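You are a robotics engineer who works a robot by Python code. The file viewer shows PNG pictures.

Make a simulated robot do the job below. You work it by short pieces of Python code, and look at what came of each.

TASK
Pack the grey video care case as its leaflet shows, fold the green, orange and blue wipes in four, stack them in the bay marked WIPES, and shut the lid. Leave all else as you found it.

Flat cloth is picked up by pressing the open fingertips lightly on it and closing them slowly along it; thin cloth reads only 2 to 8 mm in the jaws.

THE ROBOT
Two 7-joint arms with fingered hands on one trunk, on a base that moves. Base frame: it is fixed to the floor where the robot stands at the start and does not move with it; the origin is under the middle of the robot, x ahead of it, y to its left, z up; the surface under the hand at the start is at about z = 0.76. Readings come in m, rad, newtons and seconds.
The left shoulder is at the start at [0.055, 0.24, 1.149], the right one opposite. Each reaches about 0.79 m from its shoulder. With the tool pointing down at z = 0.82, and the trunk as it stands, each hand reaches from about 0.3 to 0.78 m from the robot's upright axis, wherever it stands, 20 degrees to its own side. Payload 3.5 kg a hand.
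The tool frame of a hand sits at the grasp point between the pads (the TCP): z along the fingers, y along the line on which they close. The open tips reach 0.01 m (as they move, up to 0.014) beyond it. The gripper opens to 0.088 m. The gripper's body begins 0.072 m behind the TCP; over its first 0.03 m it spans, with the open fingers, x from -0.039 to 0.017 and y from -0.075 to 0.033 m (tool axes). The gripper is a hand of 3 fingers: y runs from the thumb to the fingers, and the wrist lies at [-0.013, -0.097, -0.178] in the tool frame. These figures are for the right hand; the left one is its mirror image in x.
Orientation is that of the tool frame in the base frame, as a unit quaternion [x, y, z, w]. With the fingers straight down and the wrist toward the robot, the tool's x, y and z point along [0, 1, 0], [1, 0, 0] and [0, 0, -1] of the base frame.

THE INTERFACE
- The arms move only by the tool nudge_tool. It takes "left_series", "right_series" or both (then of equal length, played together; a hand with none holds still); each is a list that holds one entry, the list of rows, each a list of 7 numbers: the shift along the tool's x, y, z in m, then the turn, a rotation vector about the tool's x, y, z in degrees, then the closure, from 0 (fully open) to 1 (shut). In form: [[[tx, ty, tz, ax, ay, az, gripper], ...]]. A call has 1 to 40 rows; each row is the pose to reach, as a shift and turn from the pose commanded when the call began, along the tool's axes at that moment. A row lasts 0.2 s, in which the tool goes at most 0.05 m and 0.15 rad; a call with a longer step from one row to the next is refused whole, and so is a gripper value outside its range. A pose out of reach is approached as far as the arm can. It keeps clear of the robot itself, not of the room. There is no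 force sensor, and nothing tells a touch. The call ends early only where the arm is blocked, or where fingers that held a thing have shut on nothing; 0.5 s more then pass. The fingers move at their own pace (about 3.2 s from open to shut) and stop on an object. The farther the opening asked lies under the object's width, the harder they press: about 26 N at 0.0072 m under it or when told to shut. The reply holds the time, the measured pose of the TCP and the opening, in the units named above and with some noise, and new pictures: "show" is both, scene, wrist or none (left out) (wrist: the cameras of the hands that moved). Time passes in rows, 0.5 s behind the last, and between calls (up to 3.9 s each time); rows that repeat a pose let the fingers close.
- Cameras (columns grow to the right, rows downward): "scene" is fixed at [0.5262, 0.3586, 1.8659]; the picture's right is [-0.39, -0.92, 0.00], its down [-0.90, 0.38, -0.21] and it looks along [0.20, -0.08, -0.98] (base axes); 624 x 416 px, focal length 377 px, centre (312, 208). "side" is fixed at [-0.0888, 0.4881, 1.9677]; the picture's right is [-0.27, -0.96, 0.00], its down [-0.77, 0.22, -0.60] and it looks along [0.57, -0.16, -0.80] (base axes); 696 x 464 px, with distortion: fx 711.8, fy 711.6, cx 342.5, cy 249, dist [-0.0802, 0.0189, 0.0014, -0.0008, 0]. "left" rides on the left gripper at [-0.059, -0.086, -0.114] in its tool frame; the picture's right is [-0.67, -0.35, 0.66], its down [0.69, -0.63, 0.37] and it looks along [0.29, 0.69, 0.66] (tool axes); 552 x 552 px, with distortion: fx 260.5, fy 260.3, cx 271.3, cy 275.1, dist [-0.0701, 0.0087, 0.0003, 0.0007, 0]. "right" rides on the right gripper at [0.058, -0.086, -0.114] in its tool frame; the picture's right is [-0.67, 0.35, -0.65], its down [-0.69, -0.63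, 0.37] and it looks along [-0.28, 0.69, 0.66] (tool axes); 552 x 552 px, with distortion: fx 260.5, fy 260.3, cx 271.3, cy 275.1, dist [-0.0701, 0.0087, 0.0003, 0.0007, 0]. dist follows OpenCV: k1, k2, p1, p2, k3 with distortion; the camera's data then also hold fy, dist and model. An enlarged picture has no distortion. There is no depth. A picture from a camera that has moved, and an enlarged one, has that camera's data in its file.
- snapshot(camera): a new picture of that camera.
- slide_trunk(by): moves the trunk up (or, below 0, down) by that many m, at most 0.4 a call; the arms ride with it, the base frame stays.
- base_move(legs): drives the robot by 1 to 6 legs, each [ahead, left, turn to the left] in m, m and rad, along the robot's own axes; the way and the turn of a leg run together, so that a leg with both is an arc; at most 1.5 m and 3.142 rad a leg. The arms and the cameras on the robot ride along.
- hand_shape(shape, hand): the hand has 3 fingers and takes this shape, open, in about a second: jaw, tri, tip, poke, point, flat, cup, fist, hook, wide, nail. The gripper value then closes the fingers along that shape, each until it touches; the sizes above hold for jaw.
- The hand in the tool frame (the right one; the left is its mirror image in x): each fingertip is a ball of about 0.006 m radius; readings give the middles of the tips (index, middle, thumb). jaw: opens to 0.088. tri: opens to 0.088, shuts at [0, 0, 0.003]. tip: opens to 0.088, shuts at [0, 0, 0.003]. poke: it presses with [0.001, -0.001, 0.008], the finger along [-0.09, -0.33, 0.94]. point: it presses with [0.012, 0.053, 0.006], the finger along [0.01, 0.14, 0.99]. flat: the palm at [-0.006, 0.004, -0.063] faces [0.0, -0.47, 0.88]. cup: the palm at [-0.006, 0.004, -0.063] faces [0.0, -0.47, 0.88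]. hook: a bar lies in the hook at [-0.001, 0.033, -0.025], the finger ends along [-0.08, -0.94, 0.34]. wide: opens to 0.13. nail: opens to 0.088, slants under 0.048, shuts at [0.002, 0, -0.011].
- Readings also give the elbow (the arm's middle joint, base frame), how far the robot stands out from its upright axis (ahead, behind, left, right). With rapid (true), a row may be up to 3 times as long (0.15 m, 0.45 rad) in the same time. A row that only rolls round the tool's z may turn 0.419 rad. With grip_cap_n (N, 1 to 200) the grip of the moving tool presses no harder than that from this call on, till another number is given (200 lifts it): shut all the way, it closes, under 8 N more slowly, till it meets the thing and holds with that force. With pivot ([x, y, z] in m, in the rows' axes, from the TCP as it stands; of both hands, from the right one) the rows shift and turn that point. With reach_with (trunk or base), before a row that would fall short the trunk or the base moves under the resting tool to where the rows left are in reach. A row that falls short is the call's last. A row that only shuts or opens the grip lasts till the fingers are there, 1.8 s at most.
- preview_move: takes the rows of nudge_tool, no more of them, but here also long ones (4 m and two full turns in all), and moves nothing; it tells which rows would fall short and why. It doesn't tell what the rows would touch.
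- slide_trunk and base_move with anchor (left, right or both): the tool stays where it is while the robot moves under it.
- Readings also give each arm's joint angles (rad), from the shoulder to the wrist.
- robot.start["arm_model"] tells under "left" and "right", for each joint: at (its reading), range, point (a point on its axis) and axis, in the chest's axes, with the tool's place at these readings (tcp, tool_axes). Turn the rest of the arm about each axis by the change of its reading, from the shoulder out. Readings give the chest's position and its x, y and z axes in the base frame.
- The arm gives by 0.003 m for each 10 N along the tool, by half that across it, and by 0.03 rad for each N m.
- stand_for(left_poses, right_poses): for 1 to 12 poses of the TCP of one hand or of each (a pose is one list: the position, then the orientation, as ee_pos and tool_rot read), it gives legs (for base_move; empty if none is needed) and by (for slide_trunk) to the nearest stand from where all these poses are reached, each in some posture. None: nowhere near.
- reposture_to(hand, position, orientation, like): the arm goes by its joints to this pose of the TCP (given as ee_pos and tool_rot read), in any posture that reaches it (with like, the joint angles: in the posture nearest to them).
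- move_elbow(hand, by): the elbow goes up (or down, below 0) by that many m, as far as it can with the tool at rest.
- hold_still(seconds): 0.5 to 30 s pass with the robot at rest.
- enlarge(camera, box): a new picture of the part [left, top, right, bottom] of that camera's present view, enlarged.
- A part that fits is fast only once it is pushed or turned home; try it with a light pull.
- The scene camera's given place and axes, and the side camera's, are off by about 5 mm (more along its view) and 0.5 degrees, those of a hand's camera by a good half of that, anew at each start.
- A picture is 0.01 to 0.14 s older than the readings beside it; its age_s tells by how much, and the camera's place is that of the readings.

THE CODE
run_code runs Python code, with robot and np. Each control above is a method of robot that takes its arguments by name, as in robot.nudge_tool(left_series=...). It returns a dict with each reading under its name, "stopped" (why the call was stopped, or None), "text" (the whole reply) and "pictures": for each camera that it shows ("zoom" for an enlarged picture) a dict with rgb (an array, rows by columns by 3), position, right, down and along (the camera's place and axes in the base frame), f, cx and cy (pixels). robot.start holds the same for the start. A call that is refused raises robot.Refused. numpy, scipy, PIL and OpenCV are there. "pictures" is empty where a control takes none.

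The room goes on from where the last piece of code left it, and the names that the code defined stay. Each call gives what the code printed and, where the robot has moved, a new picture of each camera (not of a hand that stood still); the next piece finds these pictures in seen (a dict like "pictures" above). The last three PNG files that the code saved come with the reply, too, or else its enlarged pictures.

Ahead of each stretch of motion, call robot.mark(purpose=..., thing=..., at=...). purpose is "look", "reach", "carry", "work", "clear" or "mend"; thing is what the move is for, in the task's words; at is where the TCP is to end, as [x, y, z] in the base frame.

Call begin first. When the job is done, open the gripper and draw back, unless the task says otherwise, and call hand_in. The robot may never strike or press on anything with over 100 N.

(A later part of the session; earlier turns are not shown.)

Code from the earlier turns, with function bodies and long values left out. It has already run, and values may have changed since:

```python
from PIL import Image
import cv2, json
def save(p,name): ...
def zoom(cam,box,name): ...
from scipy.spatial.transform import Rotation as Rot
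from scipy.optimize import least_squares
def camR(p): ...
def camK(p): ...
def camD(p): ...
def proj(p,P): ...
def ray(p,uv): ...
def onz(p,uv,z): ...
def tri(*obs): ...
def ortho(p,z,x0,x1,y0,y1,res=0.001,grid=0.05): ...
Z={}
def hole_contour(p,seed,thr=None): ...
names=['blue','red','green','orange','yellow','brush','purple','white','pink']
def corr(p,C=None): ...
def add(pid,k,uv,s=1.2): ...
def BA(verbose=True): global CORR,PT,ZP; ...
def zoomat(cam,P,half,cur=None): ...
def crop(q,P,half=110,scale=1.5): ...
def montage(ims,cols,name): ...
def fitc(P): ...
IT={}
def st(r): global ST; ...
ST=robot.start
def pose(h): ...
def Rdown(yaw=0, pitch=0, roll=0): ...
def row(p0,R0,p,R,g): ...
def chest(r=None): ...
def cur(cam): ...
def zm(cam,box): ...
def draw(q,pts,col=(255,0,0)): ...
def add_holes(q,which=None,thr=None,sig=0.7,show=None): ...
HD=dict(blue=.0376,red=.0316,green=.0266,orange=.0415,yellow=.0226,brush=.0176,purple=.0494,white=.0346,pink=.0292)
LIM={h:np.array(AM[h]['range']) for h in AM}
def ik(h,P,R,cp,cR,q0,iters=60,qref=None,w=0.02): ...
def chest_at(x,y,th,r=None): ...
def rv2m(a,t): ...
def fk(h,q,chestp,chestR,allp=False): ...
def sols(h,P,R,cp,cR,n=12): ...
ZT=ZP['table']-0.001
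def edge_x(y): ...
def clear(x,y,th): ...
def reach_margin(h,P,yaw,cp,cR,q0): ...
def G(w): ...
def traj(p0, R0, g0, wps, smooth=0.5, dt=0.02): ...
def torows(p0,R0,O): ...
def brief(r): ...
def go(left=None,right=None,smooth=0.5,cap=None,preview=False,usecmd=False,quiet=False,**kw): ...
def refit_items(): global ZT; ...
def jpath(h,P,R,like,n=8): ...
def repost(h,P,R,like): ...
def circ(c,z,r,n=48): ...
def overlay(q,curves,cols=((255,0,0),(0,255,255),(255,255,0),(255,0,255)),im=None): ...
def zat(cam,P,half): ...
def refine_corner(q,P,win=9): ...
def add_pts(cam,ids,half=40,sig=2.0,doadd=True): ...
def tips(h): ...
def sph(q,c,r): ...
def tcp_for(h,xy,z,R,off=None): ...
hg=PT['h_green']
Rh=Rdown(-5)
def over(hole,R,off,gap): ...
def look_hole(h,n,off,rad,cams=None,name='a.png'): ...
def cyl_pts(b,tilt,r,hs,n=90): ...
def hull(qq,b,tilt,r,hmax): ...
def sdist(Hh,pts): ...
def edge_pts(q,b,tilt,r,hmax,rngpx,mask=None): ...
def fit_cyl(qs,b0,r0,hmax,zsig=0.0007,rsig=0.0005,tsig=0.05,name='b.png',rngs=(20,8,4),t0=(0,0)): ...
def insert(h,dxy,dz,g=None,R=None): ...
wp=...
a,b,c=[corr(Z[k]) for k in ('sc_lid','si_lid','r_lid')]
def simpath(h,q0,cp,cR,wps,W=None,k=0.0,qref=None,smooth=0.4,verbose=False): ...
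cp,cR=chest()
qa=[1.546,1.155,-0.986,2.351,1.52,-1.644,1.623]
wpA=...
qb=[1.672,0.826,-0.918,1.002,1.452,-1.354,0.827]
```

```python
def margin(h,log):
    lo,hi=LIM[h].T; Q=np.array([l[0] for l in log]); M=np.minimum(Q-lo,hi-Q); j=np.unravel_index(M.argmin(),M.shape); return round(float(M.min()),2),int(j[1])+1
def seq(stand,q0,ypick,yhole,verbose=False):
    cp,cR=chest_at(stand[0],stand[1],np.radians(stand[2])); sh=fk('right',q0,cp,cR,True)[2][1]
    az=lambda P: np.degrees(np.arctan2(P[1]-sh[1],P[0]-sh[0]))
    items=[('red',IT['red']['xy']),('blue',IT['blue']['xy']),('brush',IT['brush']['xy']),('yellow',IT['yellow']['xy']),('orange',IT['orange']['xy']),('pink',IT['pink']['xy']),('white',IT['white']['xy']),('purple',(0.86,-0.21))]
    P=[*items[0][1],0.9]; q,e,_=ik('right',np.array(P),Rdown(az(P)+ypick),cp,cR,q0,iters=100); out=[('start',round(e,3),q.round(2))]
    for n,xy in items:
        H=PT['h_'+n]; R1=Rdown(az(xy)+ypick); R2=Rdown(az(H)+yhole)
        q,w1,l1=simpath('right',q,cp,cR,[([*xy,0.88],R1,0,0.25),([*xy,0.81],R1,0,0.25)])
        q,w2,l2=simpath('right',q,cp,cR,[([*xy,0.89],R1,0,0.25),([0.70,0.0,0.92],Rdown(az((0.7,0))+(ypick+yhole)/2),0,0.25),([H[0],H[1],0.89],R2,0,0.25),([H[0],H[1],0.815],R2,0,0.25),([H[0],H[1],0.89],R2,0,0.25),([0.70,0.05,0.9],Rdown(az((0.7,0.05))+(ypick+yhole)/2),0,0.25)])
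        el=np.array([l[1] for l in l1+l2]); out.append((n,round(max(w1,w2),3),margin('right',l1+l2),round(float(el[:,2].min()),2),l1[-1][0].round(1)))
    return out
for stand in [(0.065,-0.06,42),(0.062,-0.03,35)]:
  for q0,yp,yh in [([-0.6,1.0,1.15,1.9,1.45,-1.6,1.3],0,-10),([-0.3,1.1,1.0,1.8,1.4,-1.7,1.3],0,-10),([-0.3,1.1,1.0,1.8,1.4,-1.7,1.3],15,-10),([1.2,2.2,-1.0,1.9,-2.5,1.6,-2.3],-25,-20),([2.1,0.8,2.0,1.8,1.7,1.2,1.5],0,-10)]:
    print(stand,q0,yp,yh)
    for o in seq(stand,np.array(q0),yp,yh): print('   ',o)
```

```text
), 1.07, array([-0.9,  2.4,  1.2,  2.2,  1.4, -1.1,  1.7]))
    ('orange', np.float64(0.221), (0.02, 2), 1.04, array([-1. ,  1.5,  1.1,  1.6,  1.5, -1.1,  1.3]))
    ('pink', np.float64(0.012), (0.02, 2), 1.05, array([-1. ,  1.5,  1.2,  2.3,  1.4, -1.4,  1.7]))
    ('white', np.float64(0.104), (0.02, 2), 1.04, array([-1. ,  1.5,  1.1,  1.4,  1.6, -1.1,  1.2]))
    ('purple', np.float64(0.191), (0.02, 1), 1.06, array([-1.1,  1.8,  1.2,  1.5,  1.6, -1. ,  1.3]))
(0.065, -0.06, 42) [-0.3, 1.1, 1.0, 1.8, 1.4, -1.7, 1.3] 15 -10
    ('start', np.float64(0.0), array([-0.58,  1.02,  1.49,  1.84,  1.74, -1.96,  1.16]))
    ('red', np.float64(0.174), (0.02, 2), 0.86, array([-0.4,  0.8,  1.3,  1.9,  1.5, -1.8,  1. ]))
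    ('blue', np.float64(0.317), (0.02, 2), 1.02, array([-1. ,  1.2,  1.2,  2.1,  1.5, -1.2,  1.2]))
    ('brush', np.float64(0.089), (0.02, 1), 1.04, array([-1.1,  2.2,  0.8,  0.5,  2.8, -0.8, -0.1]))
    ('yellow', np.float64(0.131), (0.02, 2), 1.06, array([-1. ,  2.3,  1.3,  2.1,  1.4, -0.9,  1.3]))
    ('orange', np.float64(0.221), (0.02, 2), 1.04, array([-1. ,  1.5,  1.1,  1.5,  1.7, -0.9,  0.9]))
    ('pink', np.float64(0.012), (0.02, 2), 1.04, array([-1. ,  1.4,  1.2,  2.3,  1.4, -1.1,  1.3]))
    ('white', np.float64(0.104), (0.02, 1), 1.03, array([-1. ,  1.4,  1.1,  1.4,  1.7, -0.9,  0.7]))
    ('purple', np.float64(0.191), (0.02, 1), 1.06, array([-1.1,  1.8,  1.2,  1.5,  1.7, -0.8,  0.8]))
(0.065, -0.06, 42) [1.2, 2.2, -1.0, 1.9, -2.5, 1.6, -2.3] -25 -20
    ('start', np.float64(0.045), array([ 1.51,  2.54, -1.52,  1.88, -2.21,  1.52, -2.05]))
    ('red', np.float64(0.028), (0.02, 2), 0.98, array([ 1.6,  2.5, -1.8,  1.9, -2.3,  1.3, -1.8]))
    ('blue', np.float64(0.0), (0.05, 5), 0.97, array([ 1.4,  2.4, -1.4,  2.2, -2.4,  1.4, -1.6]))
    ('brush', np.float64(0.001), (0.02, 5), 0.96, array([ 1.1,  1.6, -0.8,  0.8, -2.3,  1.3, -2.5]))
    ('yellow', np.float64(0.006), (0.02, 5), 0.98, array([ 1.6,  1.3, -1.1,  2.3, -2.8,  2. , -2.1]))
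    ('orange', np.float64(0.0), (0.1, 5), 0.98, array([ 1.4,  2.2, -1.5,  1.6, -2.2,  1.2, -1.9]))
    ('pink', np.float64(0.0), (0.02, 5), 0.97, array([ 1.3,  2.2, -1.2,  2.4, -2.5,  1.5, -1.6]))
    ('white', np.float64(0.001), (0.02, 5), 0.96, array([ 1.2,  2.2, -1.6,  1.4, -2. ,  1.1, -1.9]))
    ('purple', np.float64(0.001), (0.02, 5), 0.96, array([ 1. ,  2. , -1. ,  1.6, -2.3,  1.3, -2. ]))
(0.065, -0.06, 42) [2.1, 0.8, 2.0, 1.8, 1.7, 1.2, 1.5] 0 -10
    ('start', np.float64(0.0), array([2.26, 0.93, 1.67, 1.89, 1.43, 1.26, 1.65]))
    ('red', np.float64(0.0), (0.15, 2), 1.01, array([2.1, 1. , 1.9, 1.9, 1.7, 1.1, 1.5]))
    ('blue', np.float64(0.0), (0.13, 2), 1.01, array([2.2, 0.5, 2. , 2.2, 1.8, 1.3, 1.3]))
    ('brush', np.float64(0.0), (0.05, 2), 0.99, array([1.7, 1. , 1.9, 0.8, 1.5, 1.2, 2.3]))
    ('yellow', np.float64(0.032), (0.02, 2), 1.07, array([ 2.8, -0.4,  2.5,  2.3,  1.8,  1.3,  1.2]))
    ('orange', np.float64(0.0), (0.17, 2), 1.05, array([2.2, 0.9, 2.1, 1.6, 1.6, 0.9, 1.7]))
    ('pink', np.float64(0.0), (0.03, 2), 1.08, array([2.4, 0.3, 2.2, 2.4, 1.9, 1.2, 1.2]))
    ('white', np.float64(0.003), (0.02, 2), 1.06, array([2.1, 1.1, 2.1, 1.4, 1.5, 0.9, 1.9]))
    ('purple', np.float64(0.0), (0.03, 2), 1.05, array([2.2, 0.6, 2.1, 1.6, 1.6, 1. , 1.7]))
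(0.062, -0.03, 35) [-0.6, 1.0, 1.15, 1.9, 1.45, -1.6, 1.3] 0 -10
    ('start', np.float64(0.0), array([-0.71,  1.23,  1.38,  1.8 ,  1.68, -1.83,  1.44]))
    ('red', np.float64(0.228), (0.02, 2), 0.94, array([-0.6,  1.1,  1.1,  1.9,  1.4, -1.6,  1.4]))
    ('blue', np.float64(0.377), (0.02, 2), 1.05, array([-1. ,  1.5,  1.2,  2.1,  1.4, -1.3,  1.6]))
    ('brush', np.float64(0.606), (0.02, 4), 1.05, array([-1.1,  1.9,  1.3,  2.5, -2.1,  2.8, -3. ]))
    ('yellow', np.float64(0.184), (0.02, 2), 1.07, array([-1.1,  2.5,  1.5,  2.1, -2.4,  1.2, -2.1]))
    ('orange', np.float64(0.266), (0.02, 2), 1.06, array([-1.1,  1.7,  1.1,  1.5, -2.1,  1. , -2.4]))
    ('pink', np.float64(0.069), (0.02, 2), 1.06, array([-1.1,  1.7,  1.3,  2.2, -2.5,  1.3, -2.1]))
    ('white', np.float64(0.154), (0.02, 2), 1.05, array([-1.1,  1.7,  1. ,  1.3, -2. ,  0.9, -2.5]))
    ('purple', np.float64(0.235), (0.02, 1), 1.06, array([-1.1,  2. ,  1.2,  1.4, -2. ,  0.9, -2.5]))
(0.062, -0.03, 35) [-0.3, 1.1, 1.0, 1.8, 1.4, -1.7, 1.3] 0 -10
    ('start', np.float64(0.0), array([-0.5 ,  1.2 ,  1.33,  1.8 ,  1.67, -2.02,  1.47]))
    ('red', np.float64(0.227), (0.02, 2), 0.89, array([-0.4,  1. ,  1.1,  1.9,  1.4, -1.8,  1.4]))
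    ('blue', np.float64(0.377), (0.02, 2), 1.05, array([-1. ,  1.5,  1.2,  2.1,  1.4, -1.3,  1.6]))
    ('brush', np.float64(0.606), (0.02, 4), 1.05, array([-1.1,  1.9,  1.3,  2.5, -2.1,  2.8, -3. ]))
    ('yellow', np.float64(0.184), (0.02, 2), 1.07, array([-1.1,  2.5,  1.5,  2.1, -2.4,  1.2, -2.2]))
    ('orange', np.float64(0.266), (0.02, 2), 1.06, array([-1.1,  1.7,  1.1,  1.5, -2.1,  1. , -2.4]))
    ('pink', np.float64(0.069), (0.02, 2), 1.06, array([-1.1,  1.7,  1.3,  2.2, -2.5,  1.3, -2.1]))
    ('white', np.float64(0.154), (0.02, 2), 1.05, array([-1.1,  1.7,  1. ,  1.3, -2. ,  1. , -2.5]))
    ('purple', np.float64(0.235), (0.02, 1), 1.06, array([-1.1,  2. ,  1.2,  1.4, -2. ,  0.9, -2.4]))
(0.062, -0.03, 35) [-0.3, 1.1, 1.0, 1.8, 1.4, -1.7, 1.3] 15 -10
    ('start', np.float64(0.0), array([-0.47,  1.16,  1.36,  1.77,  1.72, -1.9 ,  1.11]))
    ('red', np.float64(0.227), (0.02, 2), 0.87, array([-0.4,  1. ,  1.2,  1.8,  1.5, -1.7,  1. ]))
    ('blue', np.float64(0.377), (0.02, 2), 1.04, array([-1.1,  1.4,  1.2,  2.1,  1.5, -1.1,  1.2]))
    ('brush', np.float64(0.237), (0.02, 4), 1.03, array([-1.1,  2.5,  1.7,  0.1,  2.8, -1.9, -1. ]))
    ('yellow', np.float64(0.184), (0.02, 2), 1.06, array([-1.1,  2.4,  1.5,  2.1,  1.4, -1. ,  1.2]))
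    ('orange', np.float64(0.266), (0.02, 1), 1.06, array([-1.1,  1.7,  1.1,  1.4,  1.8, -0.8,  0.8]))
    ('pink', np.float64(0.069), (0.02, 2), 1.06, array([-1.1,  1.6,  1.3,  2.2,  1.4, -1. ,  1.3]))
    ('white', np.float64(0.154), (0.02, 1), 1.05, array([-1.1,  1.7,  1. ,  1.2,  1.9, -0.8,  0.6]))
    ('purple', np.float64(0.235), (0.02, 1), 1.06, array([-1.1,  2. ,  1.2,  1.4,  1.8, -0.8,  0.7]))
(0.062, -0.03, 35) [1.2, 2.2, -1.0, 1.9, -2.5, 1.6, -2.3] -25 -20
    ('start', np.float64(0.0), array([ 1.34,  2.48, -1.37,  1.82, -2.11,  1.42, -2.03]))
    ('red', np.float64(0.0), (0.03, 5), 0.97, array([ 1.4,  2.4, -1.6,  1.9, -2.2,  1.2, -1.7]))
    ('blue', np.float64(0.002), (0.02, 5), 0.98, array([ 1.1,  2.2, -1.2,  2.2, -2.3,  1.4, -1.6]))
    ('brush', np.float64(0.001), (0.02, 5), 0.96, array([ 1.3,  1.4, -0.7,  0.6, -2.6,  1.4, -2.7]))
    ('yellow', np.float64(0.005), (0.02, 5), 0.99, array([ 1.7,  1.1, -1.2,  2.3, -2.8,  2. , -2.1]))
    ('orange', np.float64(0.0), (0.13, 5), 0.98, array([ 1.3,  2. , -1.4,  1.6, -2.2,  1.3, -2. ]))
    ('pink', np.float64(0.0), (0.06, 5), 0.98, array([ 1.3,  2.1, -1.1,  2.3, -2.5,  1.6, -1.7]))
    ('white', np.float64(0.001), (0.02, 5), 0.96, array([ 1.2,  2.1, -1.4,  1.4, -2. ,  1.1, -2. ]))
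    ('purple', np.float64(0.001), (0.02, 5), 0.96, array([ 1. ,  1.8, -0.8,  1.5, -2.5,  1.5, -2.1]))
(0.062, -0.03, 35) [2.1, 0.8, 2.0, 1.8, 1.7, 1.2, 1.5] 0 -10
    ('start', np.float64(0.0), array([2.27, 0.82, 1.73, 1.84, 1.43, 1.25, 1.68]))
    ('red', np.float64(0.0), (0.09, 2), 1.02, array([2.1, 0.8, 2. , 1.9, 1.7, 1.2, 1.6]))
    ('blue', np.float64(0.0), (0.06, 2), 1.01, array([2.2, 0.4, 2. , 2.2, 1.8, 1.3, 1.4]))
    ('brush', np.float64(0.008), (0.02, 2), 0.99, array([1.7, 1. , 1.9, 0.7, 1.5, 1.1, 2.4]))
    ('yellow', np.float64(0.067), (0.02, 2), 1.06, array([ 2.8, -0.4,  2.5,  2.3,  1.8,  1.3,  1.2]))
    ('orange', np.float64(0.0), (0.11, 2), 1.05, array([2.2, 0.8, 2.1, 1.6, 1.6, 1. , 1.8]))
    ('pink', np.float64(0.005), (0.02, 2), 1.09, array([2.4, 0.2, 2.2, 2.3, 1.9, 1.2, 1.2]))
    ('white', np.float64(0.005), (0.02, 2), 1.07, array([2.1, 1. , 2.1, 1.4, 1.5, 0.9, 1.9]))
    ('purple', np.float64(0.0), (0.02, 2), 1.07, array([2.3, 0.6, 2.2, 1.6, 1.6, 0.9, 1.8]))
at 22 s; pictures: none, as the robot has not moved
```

```python
for stand in [(0.063,-0.04,38)]:
  for q0,yp,yh in [([1.2,2.2,-1.0,1.9,-2.5,1.6,-2.3],-10,-10),([1.2,2.2,-1.0,1.9,-2.5,1.6,-2.3],0,0),([0.8,2.3,-1.0,1.9,1.9,-1.0,1.6],0,-10),([0.8,2.3,-1.0,1.9,1.9,-1.0,1.6],15,0)]:
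    print(stand,q0,yp,yh)
    for o in seq(stand,np.array(q0),yp,yh): print('   ',o[0],float(o[1]),*o[2:])
```

```text
(0.063, -0.04, 38) [1.2, 2.2, -1.0, 1.9, -2.5, 1.6, -2.3] -10 -10
    start 0.037 [ 1.52  2.54 -1.51  1.87 -2.09  1.29 -2.25]
    red 0.021 (0.02, 2) 0.98 [ 1.6  2.5 -1.8  1.9 -2.3  1.1 -2. ]
    blue 0.0 (0.05, 7) 0.98 [ 1.4  2.4 -1.5  2.2 -2.4  1.2 -1.8]
    brush 0.0 (0.13, 7) 0.97 [ 1.2  1.6 -0.9  0.7 -2.1  1.2 -2.8]
    yellow 0.0 (0.06, 5) 0.96 [ 1.4  1.2 -0.9  2.3 -2.8  1.9 -2.4]
    orange 0.0 (0.1, 7) 0.96 [ 1.1  2.2 -1.3  1.6 -2.   0.9 -2.1]
    pink 0.001 (0.02, 5) 0.94 [ 1.   2.3 -1.   2.4 -2.4  1.1 -1.7]
    white 0.127 (0.02, 2) 1.0 [ 0.9  2.2 -1.3  1.4 -1.7  0.8 -2.2]
    purple 0.213 (0.02, 2) 1.06 [-1.1  1.9  1.2  1.5 -2.2  1.1 -2.2]
(0.063, -0.04, 38) [1.2, 2.2, -1.0, 1.9, -2.5, 1.6, -2.3] 0 0
    start 0.059 [ 1.54  2.54 -1.54  1.87 -1.99  1.15 -2.41]
    red 0.04 (0.02, 2) 0.98 [ 1.6  2.5 -1.8  1.9 -2.2  0.9 -2.1]
    blue 0.003 (0.02, 7) 1.0 [ 1.4  2.4 -1.5  2.2 -2.3  1.  -1.9]
    brush 0.002 (0.02, 7) 1.02 [ 1.5  1.7 -1.6  0.7 -1.6  0.9 -3. ]
    yellow 0.0 (0.2, 4) 1.03 [ 1.8  1.4 -1.4  2.3 -2.5  1.4 -2.2]
    orange 0.0 (0.17, 7) 1.02 [ 1.8  2.2 -1.8  1.6 -2.1  1.  -2.4]
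    pink 0.0 (0.15, 4) 1.03 [ 1.7  2.3 -1.6  2.4 -2.5  1.2 -2. ]
    white 0.0 (0.23, 2) 1.01 [ 1.8  2.2 -1.9  1.4 -1.9  0.9 -2.5]
    purple 0.0 (0.23, 7) 1.0 [ 1.5  2.  -1.5  1.6 -2.1  1.  -2.4]
(0.063, -0.04, 38) [0.8, 2.3, -1.0, 1.9, 1.9, -1.0, 1.6] 0 -10
    start 0.065 [ 1.36  2.54 -1.51  1.87  1.82 -0.99  1.3 ]
    red 0.044 (0.02, 2) 0.97 [ 1.4  2.5 -1.7  1.9  1.5 -0.8  1.5]
    blue 0.0 (0.07, 2) 0.97 [ 1.3  2.4 -1.4  2.2  1.4 -0.9  1.7]
    brush 0.0 (0.41, 4) 0.93 [ 1.1  1.6 -0.8  0.7  1.7 -1.1  0.7]
    yellow 0.0 (0.22, 4) 0.92 [ 1.2  1.2 -0.7  2.3  1.5 -1.8  1.7]
    orange 0.243 (0.02, 2) 1.01 [ 0.9  2.2 -1.2  1.6  1.7 -0.7  1.3]
    pink 0.041 (0.02, 2) 1.05 [-1.1  1.6  1.2  2.3  1.4 -1.3  1.8]
    white 0.129 (0.02, 2) 1.05 [-1.1  1.6  1.1  1.3  1.6 -1.   1.2]
    purple 0.213 (0.02, 1) 1.06 [-1.1  1.9  1.2  1.5  1.6 -1.   1.3]
(0.063, -0.04, 38) [0.8, 2.3, -1.0, 1.9, 1.9, -1.0, 1.6] 15 0
    start 0.085 [ 1.31  2.54 -1.55  1.84  2.01 -0.76  0.8 ]
    red 0.063 (0.02, 2) 0.96 [ 1.2  2.5 -1.7  1.9  1.6 -0.4  1. ]
    blue 0.0 (0.02, 2) 0.97 [ 1.3  2.5 -1.5  2.2  1.4 -0.6  1.3]
    brush 0.0 (0.42, 2) 0.92 [ 1.   1.6 -0.7  0.6  1.9 -1.1  0.3]
    yellow 0.0 (0.26, 4) 0.9 [ 1.1  1.1 -0.5  2.3  1.6 -1.7  1.3]
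    orange 0.234 (0.02, 2) 0.87 [ 0.1  1.2  0.9  1.5  1.4 -1.7  0.9]
    pink 0.024 (0.02, 2) 1.05 [-1.1  1.5  1.2  2.2  1.4 -1.1  1.4]
    white 0.116 (0.02, 2) 1.05 [-1.   1.6  1.   1.3  1.8 -0.9  0.7]
    purple 0.203 (0.02, 1) 1.06 [-1.1  1.9  1.2  1.4  1.8 -0.8  0.8]
at 22 s; pictures: none, as the robot has not moved
```

```python
DIA={n:HD[n]-0.0026 for n in HD}
def ruler(q,xy,r,hs):
    qq=corr(q); im=q['rgb'].copy(); d=np.array([*xy,0.8])-qq['position']; n=np.array([-d[1],d[0],0]); n/=np.linalg.norm(n)
    for hh in hs:
        for s in (1,-1):
            a=proj(qq,np.array([*xy,ZT+hh])+s*n*r); b=proj(qq,np.array([*xy,ZT+hh])+s*n*(r+0.004))
            cv2.line(im,tuple(a.astype(int)),tuple(b.astype(int)),(255,255,0),1)
            if s==1: cv2.putText(im,str(int(round(hh*1000))),tuple(b.astype(int)),0,0.35,(0,255,255),1)
    return im
ims=[]
for n,cam,half in [('red','right',46),('yellow','left',46),('blue','side',39),('orange','side',39),('brush','side',39),('white','side',39)]:
    xy=IT[n]['xy']; q=zat(cam,[*xy,0.80],half)
    q=crop(q,[*xy,0.80],170,1.4)
    ims.append(ruler(q,xy,DIA[n]/2,np.arange(0,0.081,0.01)))
montage(ims,3,'a.png')
```

```text
at 22 s; pictures: a.png
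```

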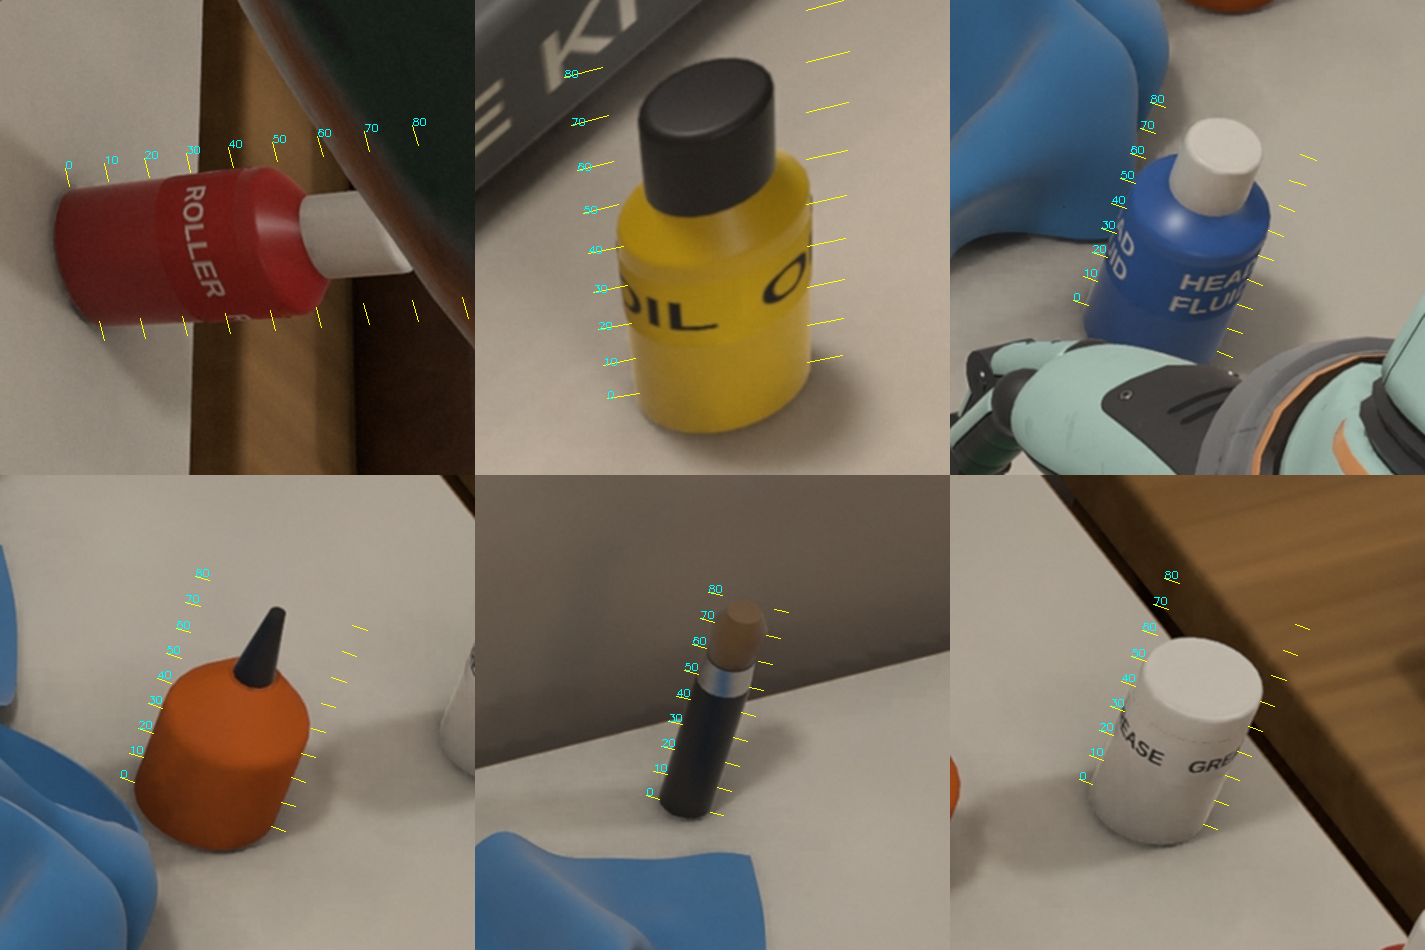

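```python
xy=IT['red']['xy']; Rr=Rdown(-32); P=tcp_for('right',xy,ZT+0.043,Rr)
wp=[([P[0]-0.015,P[1]+0.03,0.905],Rr,G(0.06),0.22),([P[0],P[1],0.865],Rr,G(0.055),0.1)]
cp,cR=chest(); q,w,log=simpath('right',ST['right_joint angles'],cp,cR,[(a,b,0,0.2) for a,b,_,_ in wp]+[(P,Rr,0,0.2)]); print(q.round(2),w,margin('right',log))
r=go(right=wp+[(P,Rr,None,0.1)],preview=True)
if 'every row' in r['text']:
    robot.mark(purpose='reach',thing='red roller bottle',at=[float(v) for v in P])
    go(right=wp)
    qz=zat('right',[*xy,0.79],60); x=fit_cyl([qz],np.array([*xy,ZT]),DIA['red']/2,0.04,zsig=0.0005,tsig=0.002,name='a.png'); print(xy)
```

```text
[ 1.8   1.33 -1.53  1.31 -2.28  1.23 -2.35] 6.587246830159263e-11 (0.38, 4)
16 rows: every row is in reach
right fingertips at the last pose, as now bent (base frame): [[0.754, -0.443, 0.805], [0.748, -0.455, 0.804], [0.668, -0.395, 0.806]]
t=26.0 stopped=None
 left [0.4795, 0.3597, 0.9898] yaw 4.9 z [-0.006 -0.    -1.   ] w 0.0445 q [1.541, 2.07, -0.703, 2.154, 2.173, -1.531, 1.204] el [0.143, 0.513, 1.099]
 right [0.7102, -0.4217, 0.8656] yaw -31.8 z [ 0.005  0.007 -1.   ] w 0.0573 q [1.911, 1.372, -1.504, 1.314, -2.251, 1.351, -2.478] el [0.338, -0.455, 1.053]
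 base [0.0019, 0.0008, -0.001] chest [0.0829, 0.0001, 0.9845]
bottom [ 0.7106 -0.4226  0.763 ] tilt deg (top toward +x,+y) [0. 0.] dia 0.0287 sd [0.0002 0.0003 0.0005 0.002  0.002  0.0002]
[ 0.7103 -0.4222]
at 26 s; pictures: scene, right, side, a.png
```

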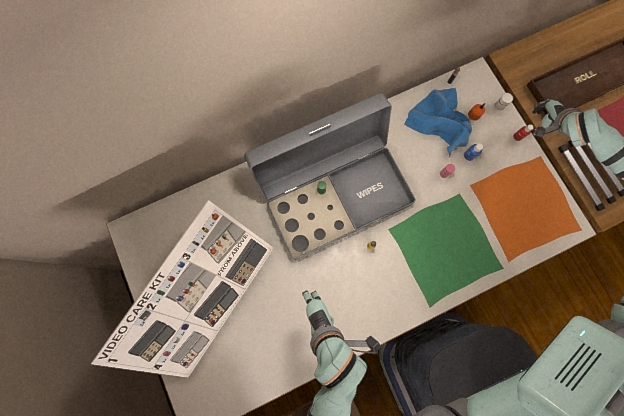

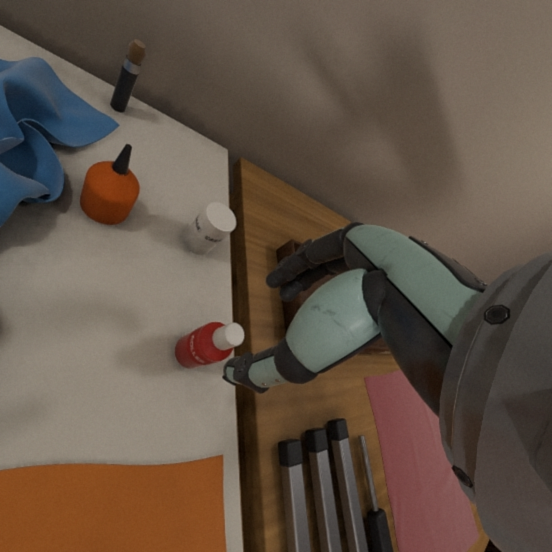

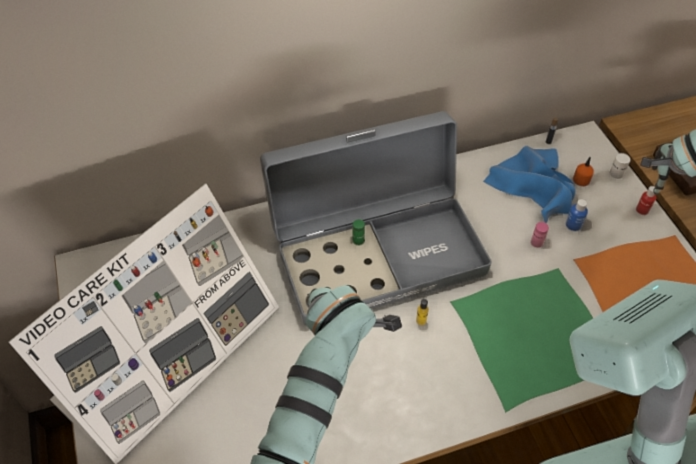

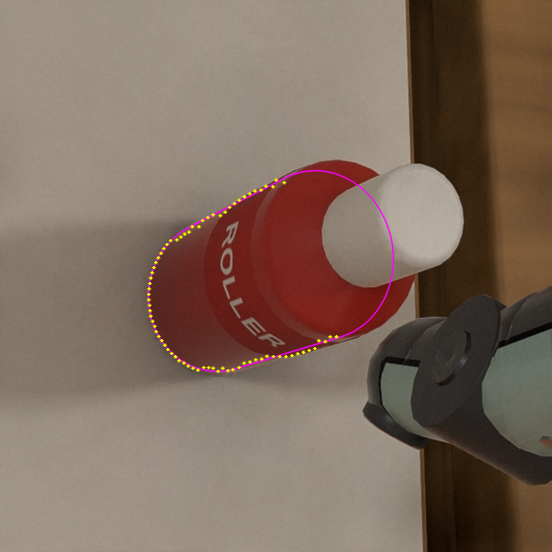

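```python
save(zm('right',[0,30,150,240]),'b.png')
def grab(h,n,xy,hgt,R,cap=8,wopen=None):
    P=tcp_for(h,xy,ZT+hgt,R,[0.001 if h=='left' else -0.001,-0.002,0]); p,_=pose(h)
    w=wopen or DIA[n]+0.012
    go(**{h:[([P[0],P[1],max(P[2]+0.01,p[2]-0.015)],R,None,0.06),(P,R,G(w+0.006),0.06),(None,None,G(w),('t',0.2))]},smooth=0.3,cap=cap,quiet=True)
    go(**{h:[(None,None,1.0,('t',0.05))]},smooth=0,cap=cap,usecmd=True)
    print(ST[h+'_fingertips'])
    qz=zat(h,[*xy,0.785],55); x=fit_cyl([qz],np.array([*xy,ZT]),DIA[n]/2,0.025,zsig=0.0003,tsig=0.01,rsig=0.0003,name='a.png')
    p,R=pose(h); off=R.inv().apply(x[:3]-p); print('off',off); return off
OFF=grab('right','red',x[:2],0.043,Rr)
```

```text
t=29.6 stopped=None
 left [0.4796, 0.3597, 0.9898] yaw 4.9 z [-0.006 -0.    -1.   ] w 0.0445 q [1.541, 2.07, -0.703, 2.154, 2.173, -1.531, 1.204] el [0.143, 0.513, 1.099]
 right [0.7121, -0.4226, 0.8064] yaw -31.8 z [ 0.  0. -1.] w 0.0234 q [1.796, 1.339, -1.508, 1.319, -2.285, 1.239, -2.365] el [0.344, -0.455, 1.029]
 base [0.0019, 0.0008, -0.001] chest [0.083, 0.0001, 0.9844]
[[0.0047, 0.017, 0.0028], [-0.0097, 0.0165, 0.0033], [0.0, -0.0187, 0.0028]]
bottom [ 0.711  -0.4226  0.763 ] tilt deg (top toward +x,+y) [0.1 0. ] dia 0.0289 sd [0.0001 0.0003 0.0003 0.0085 0.0095 0.0001]
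off [-0.0006 -0.0009  0.0434]
at 30 s; pictures: scene, right, side, b.png, a.png
```

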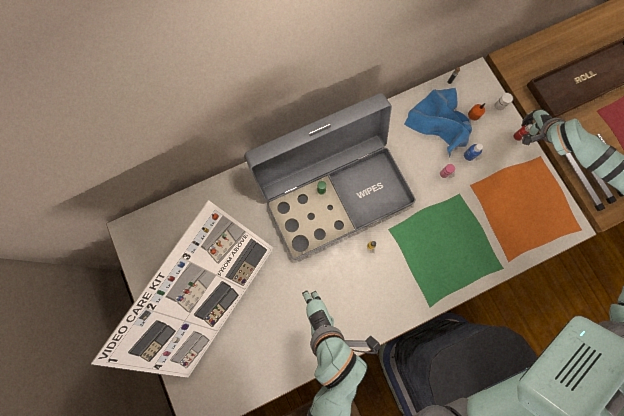

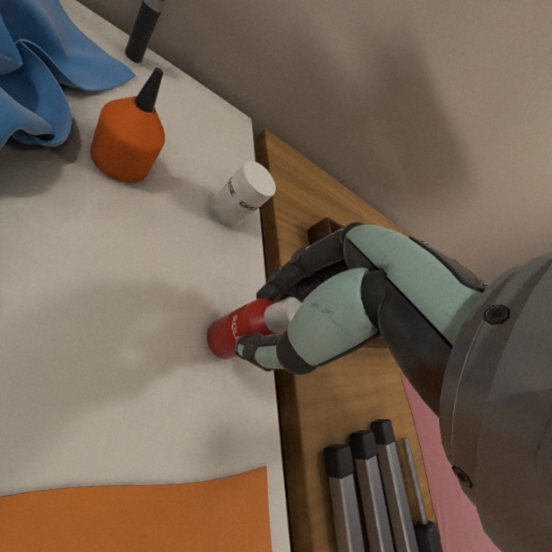

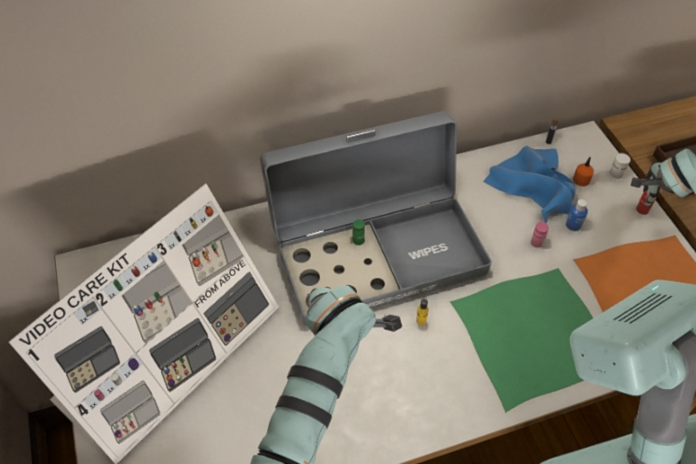

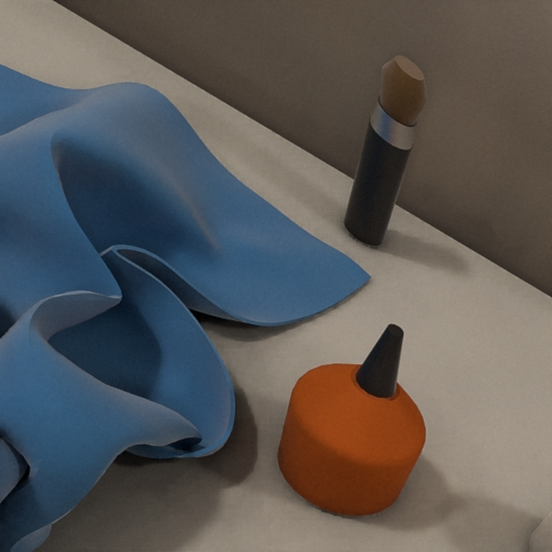

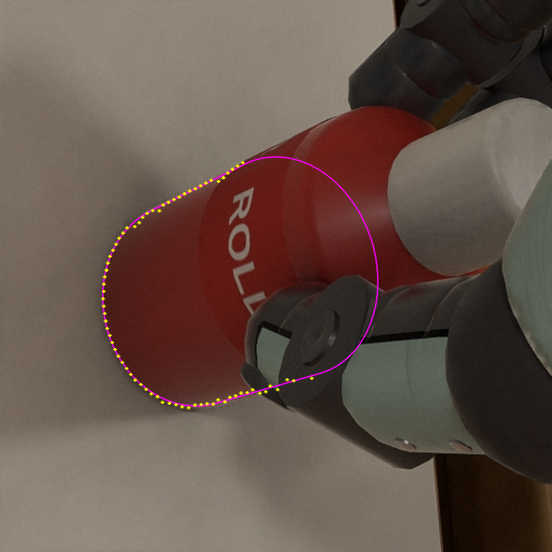

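```python
save(zm('right',[0,0,170,200]),'b.png')
p,R=pose('right'); H=PT['h_red']; R2=Rdown(35); Pt=over(H,R2,OFF,0.006)
wp=[([p[0],p[1],0.87],None,None,0.12),([0.675,-0.36,0.915],Rdown(-24),None,0.2),([0.63,-0.26,0.915],Rdown(-12),None,0.2)]
cp,cR=chest(); q,w,log=simpath('right',ST['right_joint angles'],cp,cR,[(a,b,0,0.2) for a,b,_,_ in wp]); print(q.round(2),w,margin('right',log))
STAND=(0.063,-0.04,np.radians(38)); cp2,cR2=chest_at(*STAND); print(fk('right',q,cp2,cR2)[0],clear(*STAND))
q2,w,log=simpath('right',q,cp2,cR2,[([Pt[0]-0.01,Pt[1]-0.005,0.9],R2,0,0.2),(Pt,R2,0,0.1)]); print(q2.round(2),w,margin('right',log))
robot.mark(purpose='carry',thing='red roller bottle',at=[float(Pt[0]),float(Pt[1]),0.81])
go(right=wp)
```

```text
[ 2.08  1.41 -1.46  1.84 -2.29  1.53 -2.42] 5.217779394906442e-11 (0.5, 7)
[0.7183 0.1418 0.915 ] 0.017171702503932185
[ 1.93  0.91 -1.44  1.14 -2.21  1.23 -2.65] 1.649254457986274e-10 (0.32, 7)
t=32.2 stopped=None
 left [0.4796, 0.36, 0.9896] yaw 4.9 z [-0.006 -0.    -1.   ] w 0.0445 q [1.541, 2.07, -0.703, 2.152, 2.173, -1.531, 1.204] el [0.143, 0.513, 1.099]
 right [0.6314, -0.2595, 0.9149] yaw -12.3 z [ 0.001 -0.004 -1.   ] w 0.0226 q [2.073, 1.41, -1.45, 1.843, -2.302, 1.546, -2.421] el [0.326, -0.454, 1.084]
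 base [0.0019, 0.0008, -0.001] chest [0.0828, 0.0003, 0.9844]
at 32 s; pictures: scene, right, side, b.png
```

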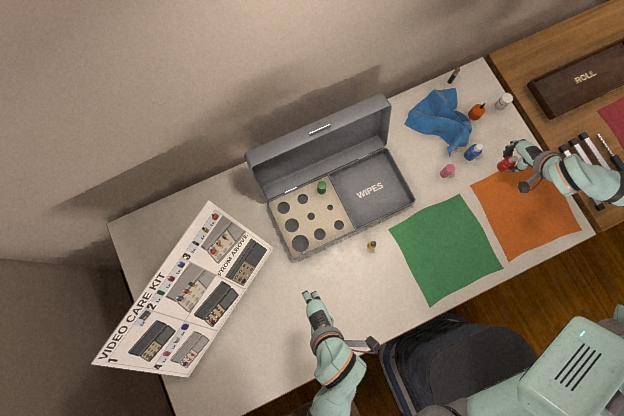

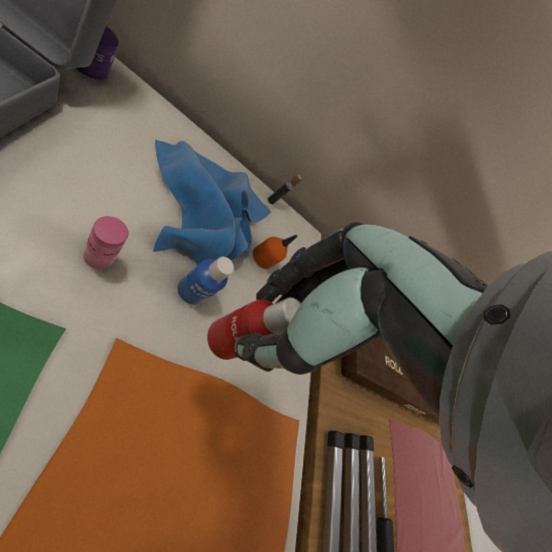

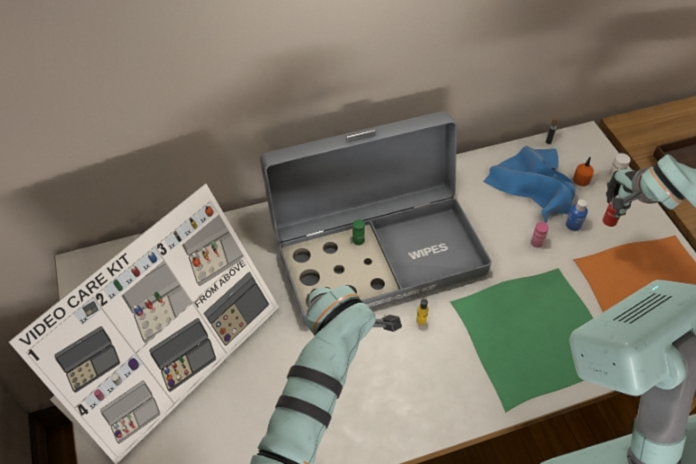

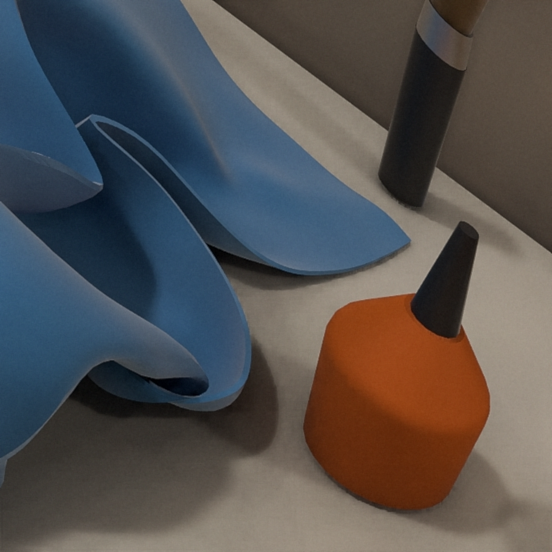

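```python
qp=zm('right',[50,5,150,105]); Z['r_purple']=qp; save(qp,'a.png')
Z['r_bluecloth']=zm('right',[130,115,310,295]); save(Z['r_bluecloth'],'b.png')
print(onz(corr(cur('right')),(98,70),ZT))
```

```text
[0.927  0.0011 0.763 ]
at 32 s; pictures: a.png, b.png
```

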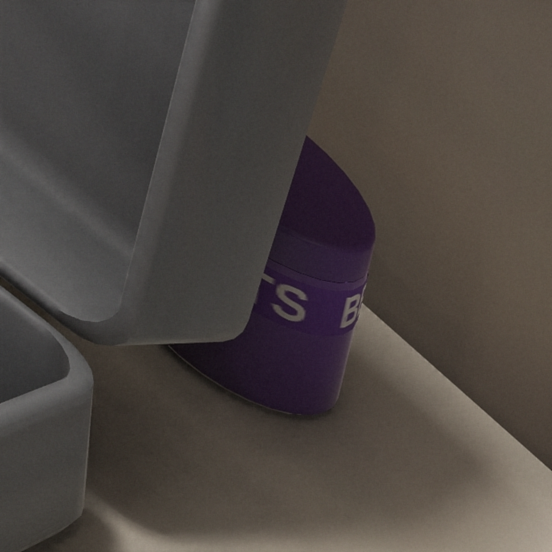

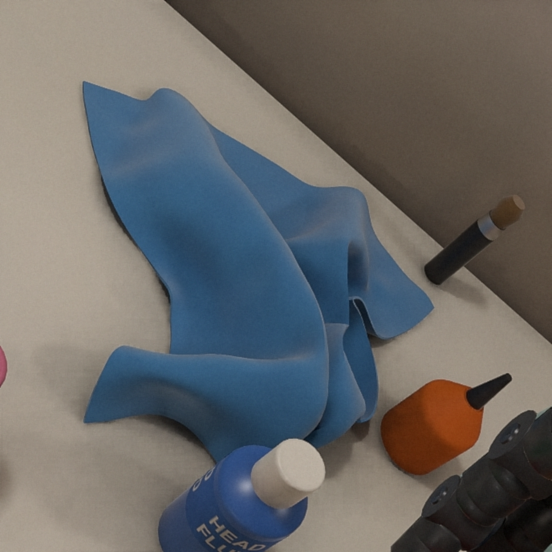

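```python
qq=corr(qp)
pts=[onz(qq,u,ZT+0.0005) for u in [(170,346),(195,370),(230,392),(270,409),(300,415),(325,413),(335,406)]]
print(fitc(pts))
r=DIA['purple']/2
s=least_squares(lambda c:[np.linalg.norm(p[:2]-c)-r for p in pts],[0.93,0.01]); print(s.x,s.fun); pxy=s.x
for hh in (0.04,0.045,0.05,0.055,0.06):
    print(hh,[round(np.linalg.norm(onz(qq,u,ZT+hh)[:2]-pxy),4) for u in [(306,137),(340,168),(366,205),(375,232),(350,250),(290,228)]])
print('table back',onz(qq,(365,305),ZT),onz(qq,(551,470),ZT))
Image.fromarray(ruler(qp,pxy,r,np.arange(0,0.061,0.01))).save('a.png')
print('lid low back R', tri((qq,(245,330)),(corr(Z['r_lid']),(424,385))))
print('lid low rim R', tri((qq,(112,330)),(corr(Z['r_lid']),(388,418))))
```

```text
(array([0.9213, 0.0093]), np.float64(0.023401963038342407))
[0.9213 0.0093] [-0.0004  0.0005  0.0002 -0.0001 -0.0003  0.      0.0002]
0.04 [np.float64(0.04), np.float64(0.0388), np.float64(0.0344), np.float64(0.0297), np.float64(0.019), np.float64(0.0077)]
0.045 [np.float64(0.0303), np.float64(0.0298), np.float64(0.0272), np.float64(0.0248), np.float64(0.0198), np.float64(0.0151)]
0.05 [np.float64(0.0206), np.float64(0.0215), np.float64(0.0218), np.float64(0.023), np.float64(0.0242), np.float64(0.0235)]
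0.055 [np.float64(0.0115), np.float64(0.0151), np.float64(0.02), np.float64(0.0249), np.float64(0.0307), np.float64(0.0322)]
0.06 [np.float64(0.0057), np.float64(0.0136), np.float64(0.0225), np.float64(0.0298), np.float64(0.0383), np.float64(0.0409)]
table back [0.9798 0.0086 0.763 ] [ 0.9826 -0.0535  0.763 ]
lid low back R (array([ 0.8942, -0.0127,  0.8107]), [0.0192, 0.0192])
lid low rim R (array([ 0.833 , -0.0135,  0.8092]), [0.001, 0.001])
at 32 s; pictures: a.png
```

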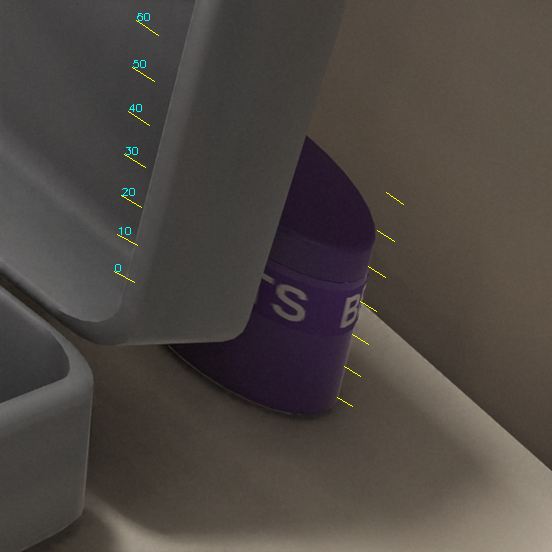

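```python
IT['purple']=dict(xy=pxy,d=0.047)
r=robot.base_move(legs=[[0.045,-0.060,float(np.radians(38))]]); st({**ST,**r}); print(r['text'])
```

```text
time: 34.5
left_ee_pos: [0.2163, 0.5368, 0.9899]
left_tool_rot: [0.4, 0.917, -0.002, -0.001]
left_grip_width: 0.0445
left_shape: jaw
left_fingertips: [[-0.0048, 0.0283, 0.0033], [0.0096, 0.028, 0.004], [-0.0001, -0.0296, 0.003]]
left_joint angles: [1.541, 2.07, -0.703, 2.154, 2.173, -1.531, 1.204]
left_elbow: [-0.143, 0.45, 1.099]
right_ee_pos: [0.7175, 0.1426, 0.9153]
right_tool_rot: [0.533, 0.846, 0.0, 0.001]
right_grip_width: 0.023
right_shape: jaw
right_fingertips: [[0.0047, 0.017, 0.0028], [-0.0087, 0.0172, 0.0033], [0.0011, -0.0189, 0.0028]]
right_joint angles: [2.073, 1.41, -1.45, 1.843, -2.302, 1.548, -2.421]
right_elbow: [0.597, -0.198, 1.084]
trunk travel left (down, up): [-0.08, 0.375]
robot x, y, heading: [0.0601, -0.0444, 0.666]
stands out: [0.68, 0.26, 0.59, 0.53]
chest position: [0.1255, 0.0091, 0.9845]
chest axes: [[0.7339, 0.5742, -0.3629], [-0.6164, 0.7875, -0.0004], [0.2856, 0.224, 0.9318]]
at 34 s; pictures: scene, right, left, side
```

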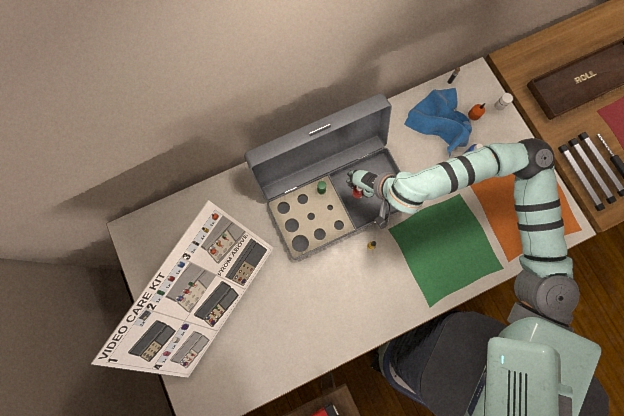

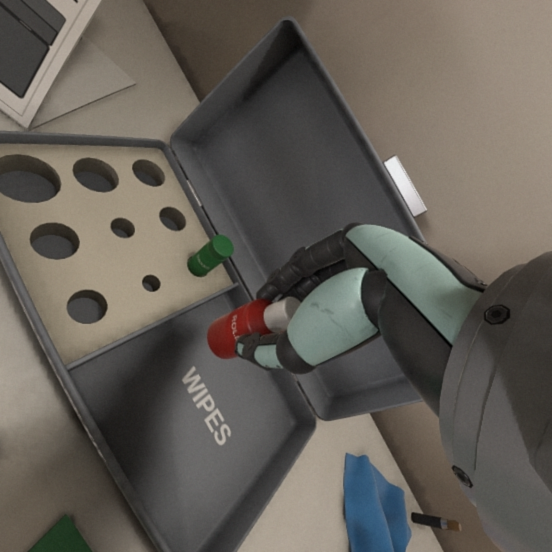

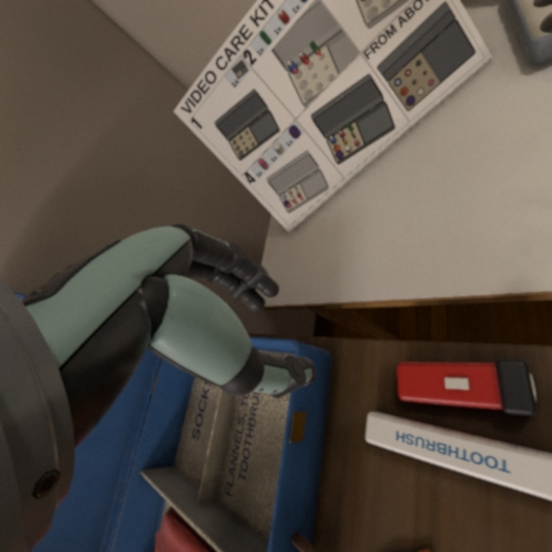

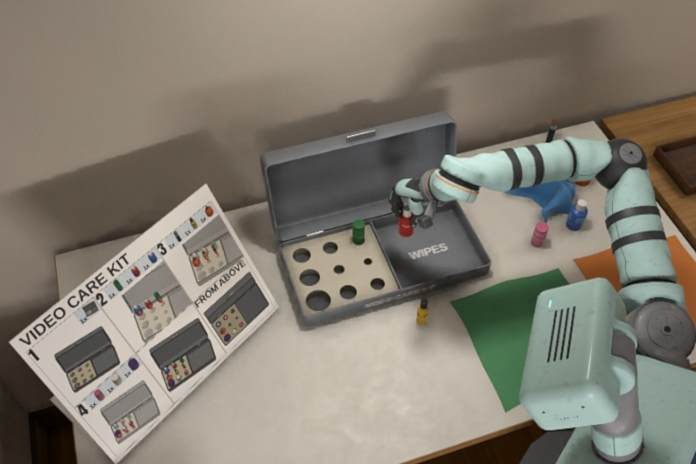

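```python
def hole_dev(q,which):
    got=add_holes(q,which,sig=None); d={n:((c-PT['h_'+n][:2])*1000).round(2) for n,(c,r,m) in got.items()}; print(q['cam'],d); return got
q=zm('right',[0,140,200,340]); Image.fromarray(overlay(q,[circ(PT['h_'+n],ZP['foam'],HD[n]/2) for n in names])).save('a.png')
got=hole_dev(q,[n for n in names if n!='green'])
q=zm('side',[275,215,405,320]); got=hole_dev(q,[n for n in names if n!='green'])
```

```text
right {'blue': array([-0.9 ,  0.21]), 'red': array([-0.98,  0.29]), 'orange': array([-0.8 ,  0.09]), 'yellow': array([-0.93,  0.3 ]), 'brush': array([-0.98,  0.37]), 'purple': array([-0.68,  0.09]), 'white': array([-0.72,  0.2 ]), 'pink': array([-0.78,  0.4 ])}
side {'blue': array([-0.01,  0.02]), 'red': array([ 0.01, -0.02]), 'orange': array([-0.01, -0.02]), 'yellow': array([0.01, 0.02]), 'brush': array([ 0.09, -0.03]), 'purple': array([-0.04,  0.03]), 'white': array([0.01, 0.  ]), 'pink': array([0.1 , 0.02])}
at 34 s; pictures: a.png
```

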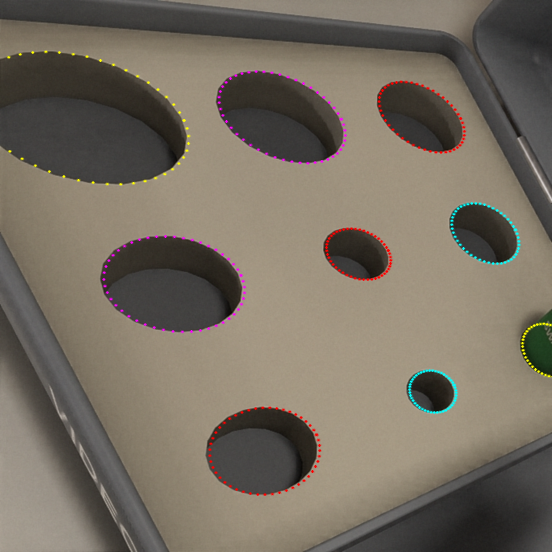

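```python
HDEV=np.array([-0.0009,0.0003,0])
def measure(h,n,off,cams=('side',),hmax=0.025,zsig=0.0007):
    p,R=pose(h); b0=p+R.apply(off); H=PT['h_'+n]
    qs=[zat(h,H+[0,0,0.012],55)]+[crop(zat(c,H+[0,0,0.012],35),H+[0,0,0.012],138,2) for c in cams]
    x=fit_cyl(qs[:1],b0,DIA[n]/2,hmax,zsig=zsig,rsig=0.0002,tsig=0.02,name='a.png'); imA=np.array(Image.open('a.png'))
    qw=zat(h,H+[-0.03,0,0],150); got=add_holes(qw,[m for m in names if m!=n and m not in DONE],sig=None)
    dev=np.median([c-PT['h_'+m][:2] for m,(c,r,k) in got.items()],0) if got else HDEV[:2]
    d=H[:2]+dev-x[:2]; print('pred',b0,'dev',dev*1000,len(got),'HAND corr mm',d*1000,'gap',x[2]-H[2])
    ims=[overlay(qs[0],[circ(H[:2]+dev,H[2],HD[n]/2)],cols=((0,255,255),),im=imA)]
    for q in qs[1:]:
        xs=fit_cyl([q],x[:3]-[*dev,0],DIA[n]/2,hmax,zsig=0.0003,rsig=0.0002,tsig=0.02,name='a.png',rngs=(10,6,4)); print(q['cam'],'corr mm',(H[:2]-xs[:2])*1000)
        ims.append(overlay(q,[circ(H,H[2],HD[n]/2)],cols=((0,255,255),),im=np.array(Image.open('a.png'))))
    montage(ims,len(ims),'a.png'); return d,x
DONE=['green']
H=PT['h_red']; R2=Rdown(35); Pt=over(H+HDEV,R2,OFF,0.006)
wp=[([0.755,0.245,0.91],Rdown(32),None,0.18),([Pt[0],Pt[1],0.885],R2,None,0.12),(Pt,R2,None,0.06)]
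r=go(right=wp,preview=True)
if 'every row' in r['text']:
    go(right=wp); d,x=measure('right','red',OFF)
```

```text
12 rows: every row is in reach
right fingertips at the last pose, as now bent (base frame): [[0.792, 0.294, 0.836], [0.8, 0.283, 0.836], [0.764, 0.27, 0.836]]
t=37.3 stopped=None
 left [0.2166, 0.5373, 0.9895] yaw 42.9 z [-0.002 -0.005 -1.   ] w 0.0445 q [1.541, 2.072, -0.703, 2.154, 2.173, -1.529, 1.204] el [-0.143, 0.45, 1.1]
 right [0.7808, 0.2804, 0.8387] yaw 34.7 z [ 0.001  0.002 -1.   ] w 0.0238 q [1.927, 0.918, -1.433, 1.161, -2.217, 1.241, -2.637] el [0.606, -0.059, 1.028]
 base [0.0601, -0.0444, 0.664] chest [0.126, 0.0099, 0.9844]
bottom [0.7798 0.279  0.7954] tilt deg (top toward +x,+y) [ 0.4 -0.2] dia 0.0291 sd [0.0005 0.0001 0.0007 0.0192 0.0131 0.0001]
pred [0.7804 0.2795 0.7953] dev [-1.5103  0.5699] 4 HAND corr mm [-0.5794  0.5725] gap 0.005626168183962665
bottom [0.7812 0.2786 0.7954] tilt deg (top toward +x,+y) [0.3 0. ] dia 0.0291 sd [0.0003 0.0002 0.0003 0.0192 0.0144 0.0001]
side corr mm [-0.4912  0.3853]
at 37 s; pictures: scene, right, side, a.png
```

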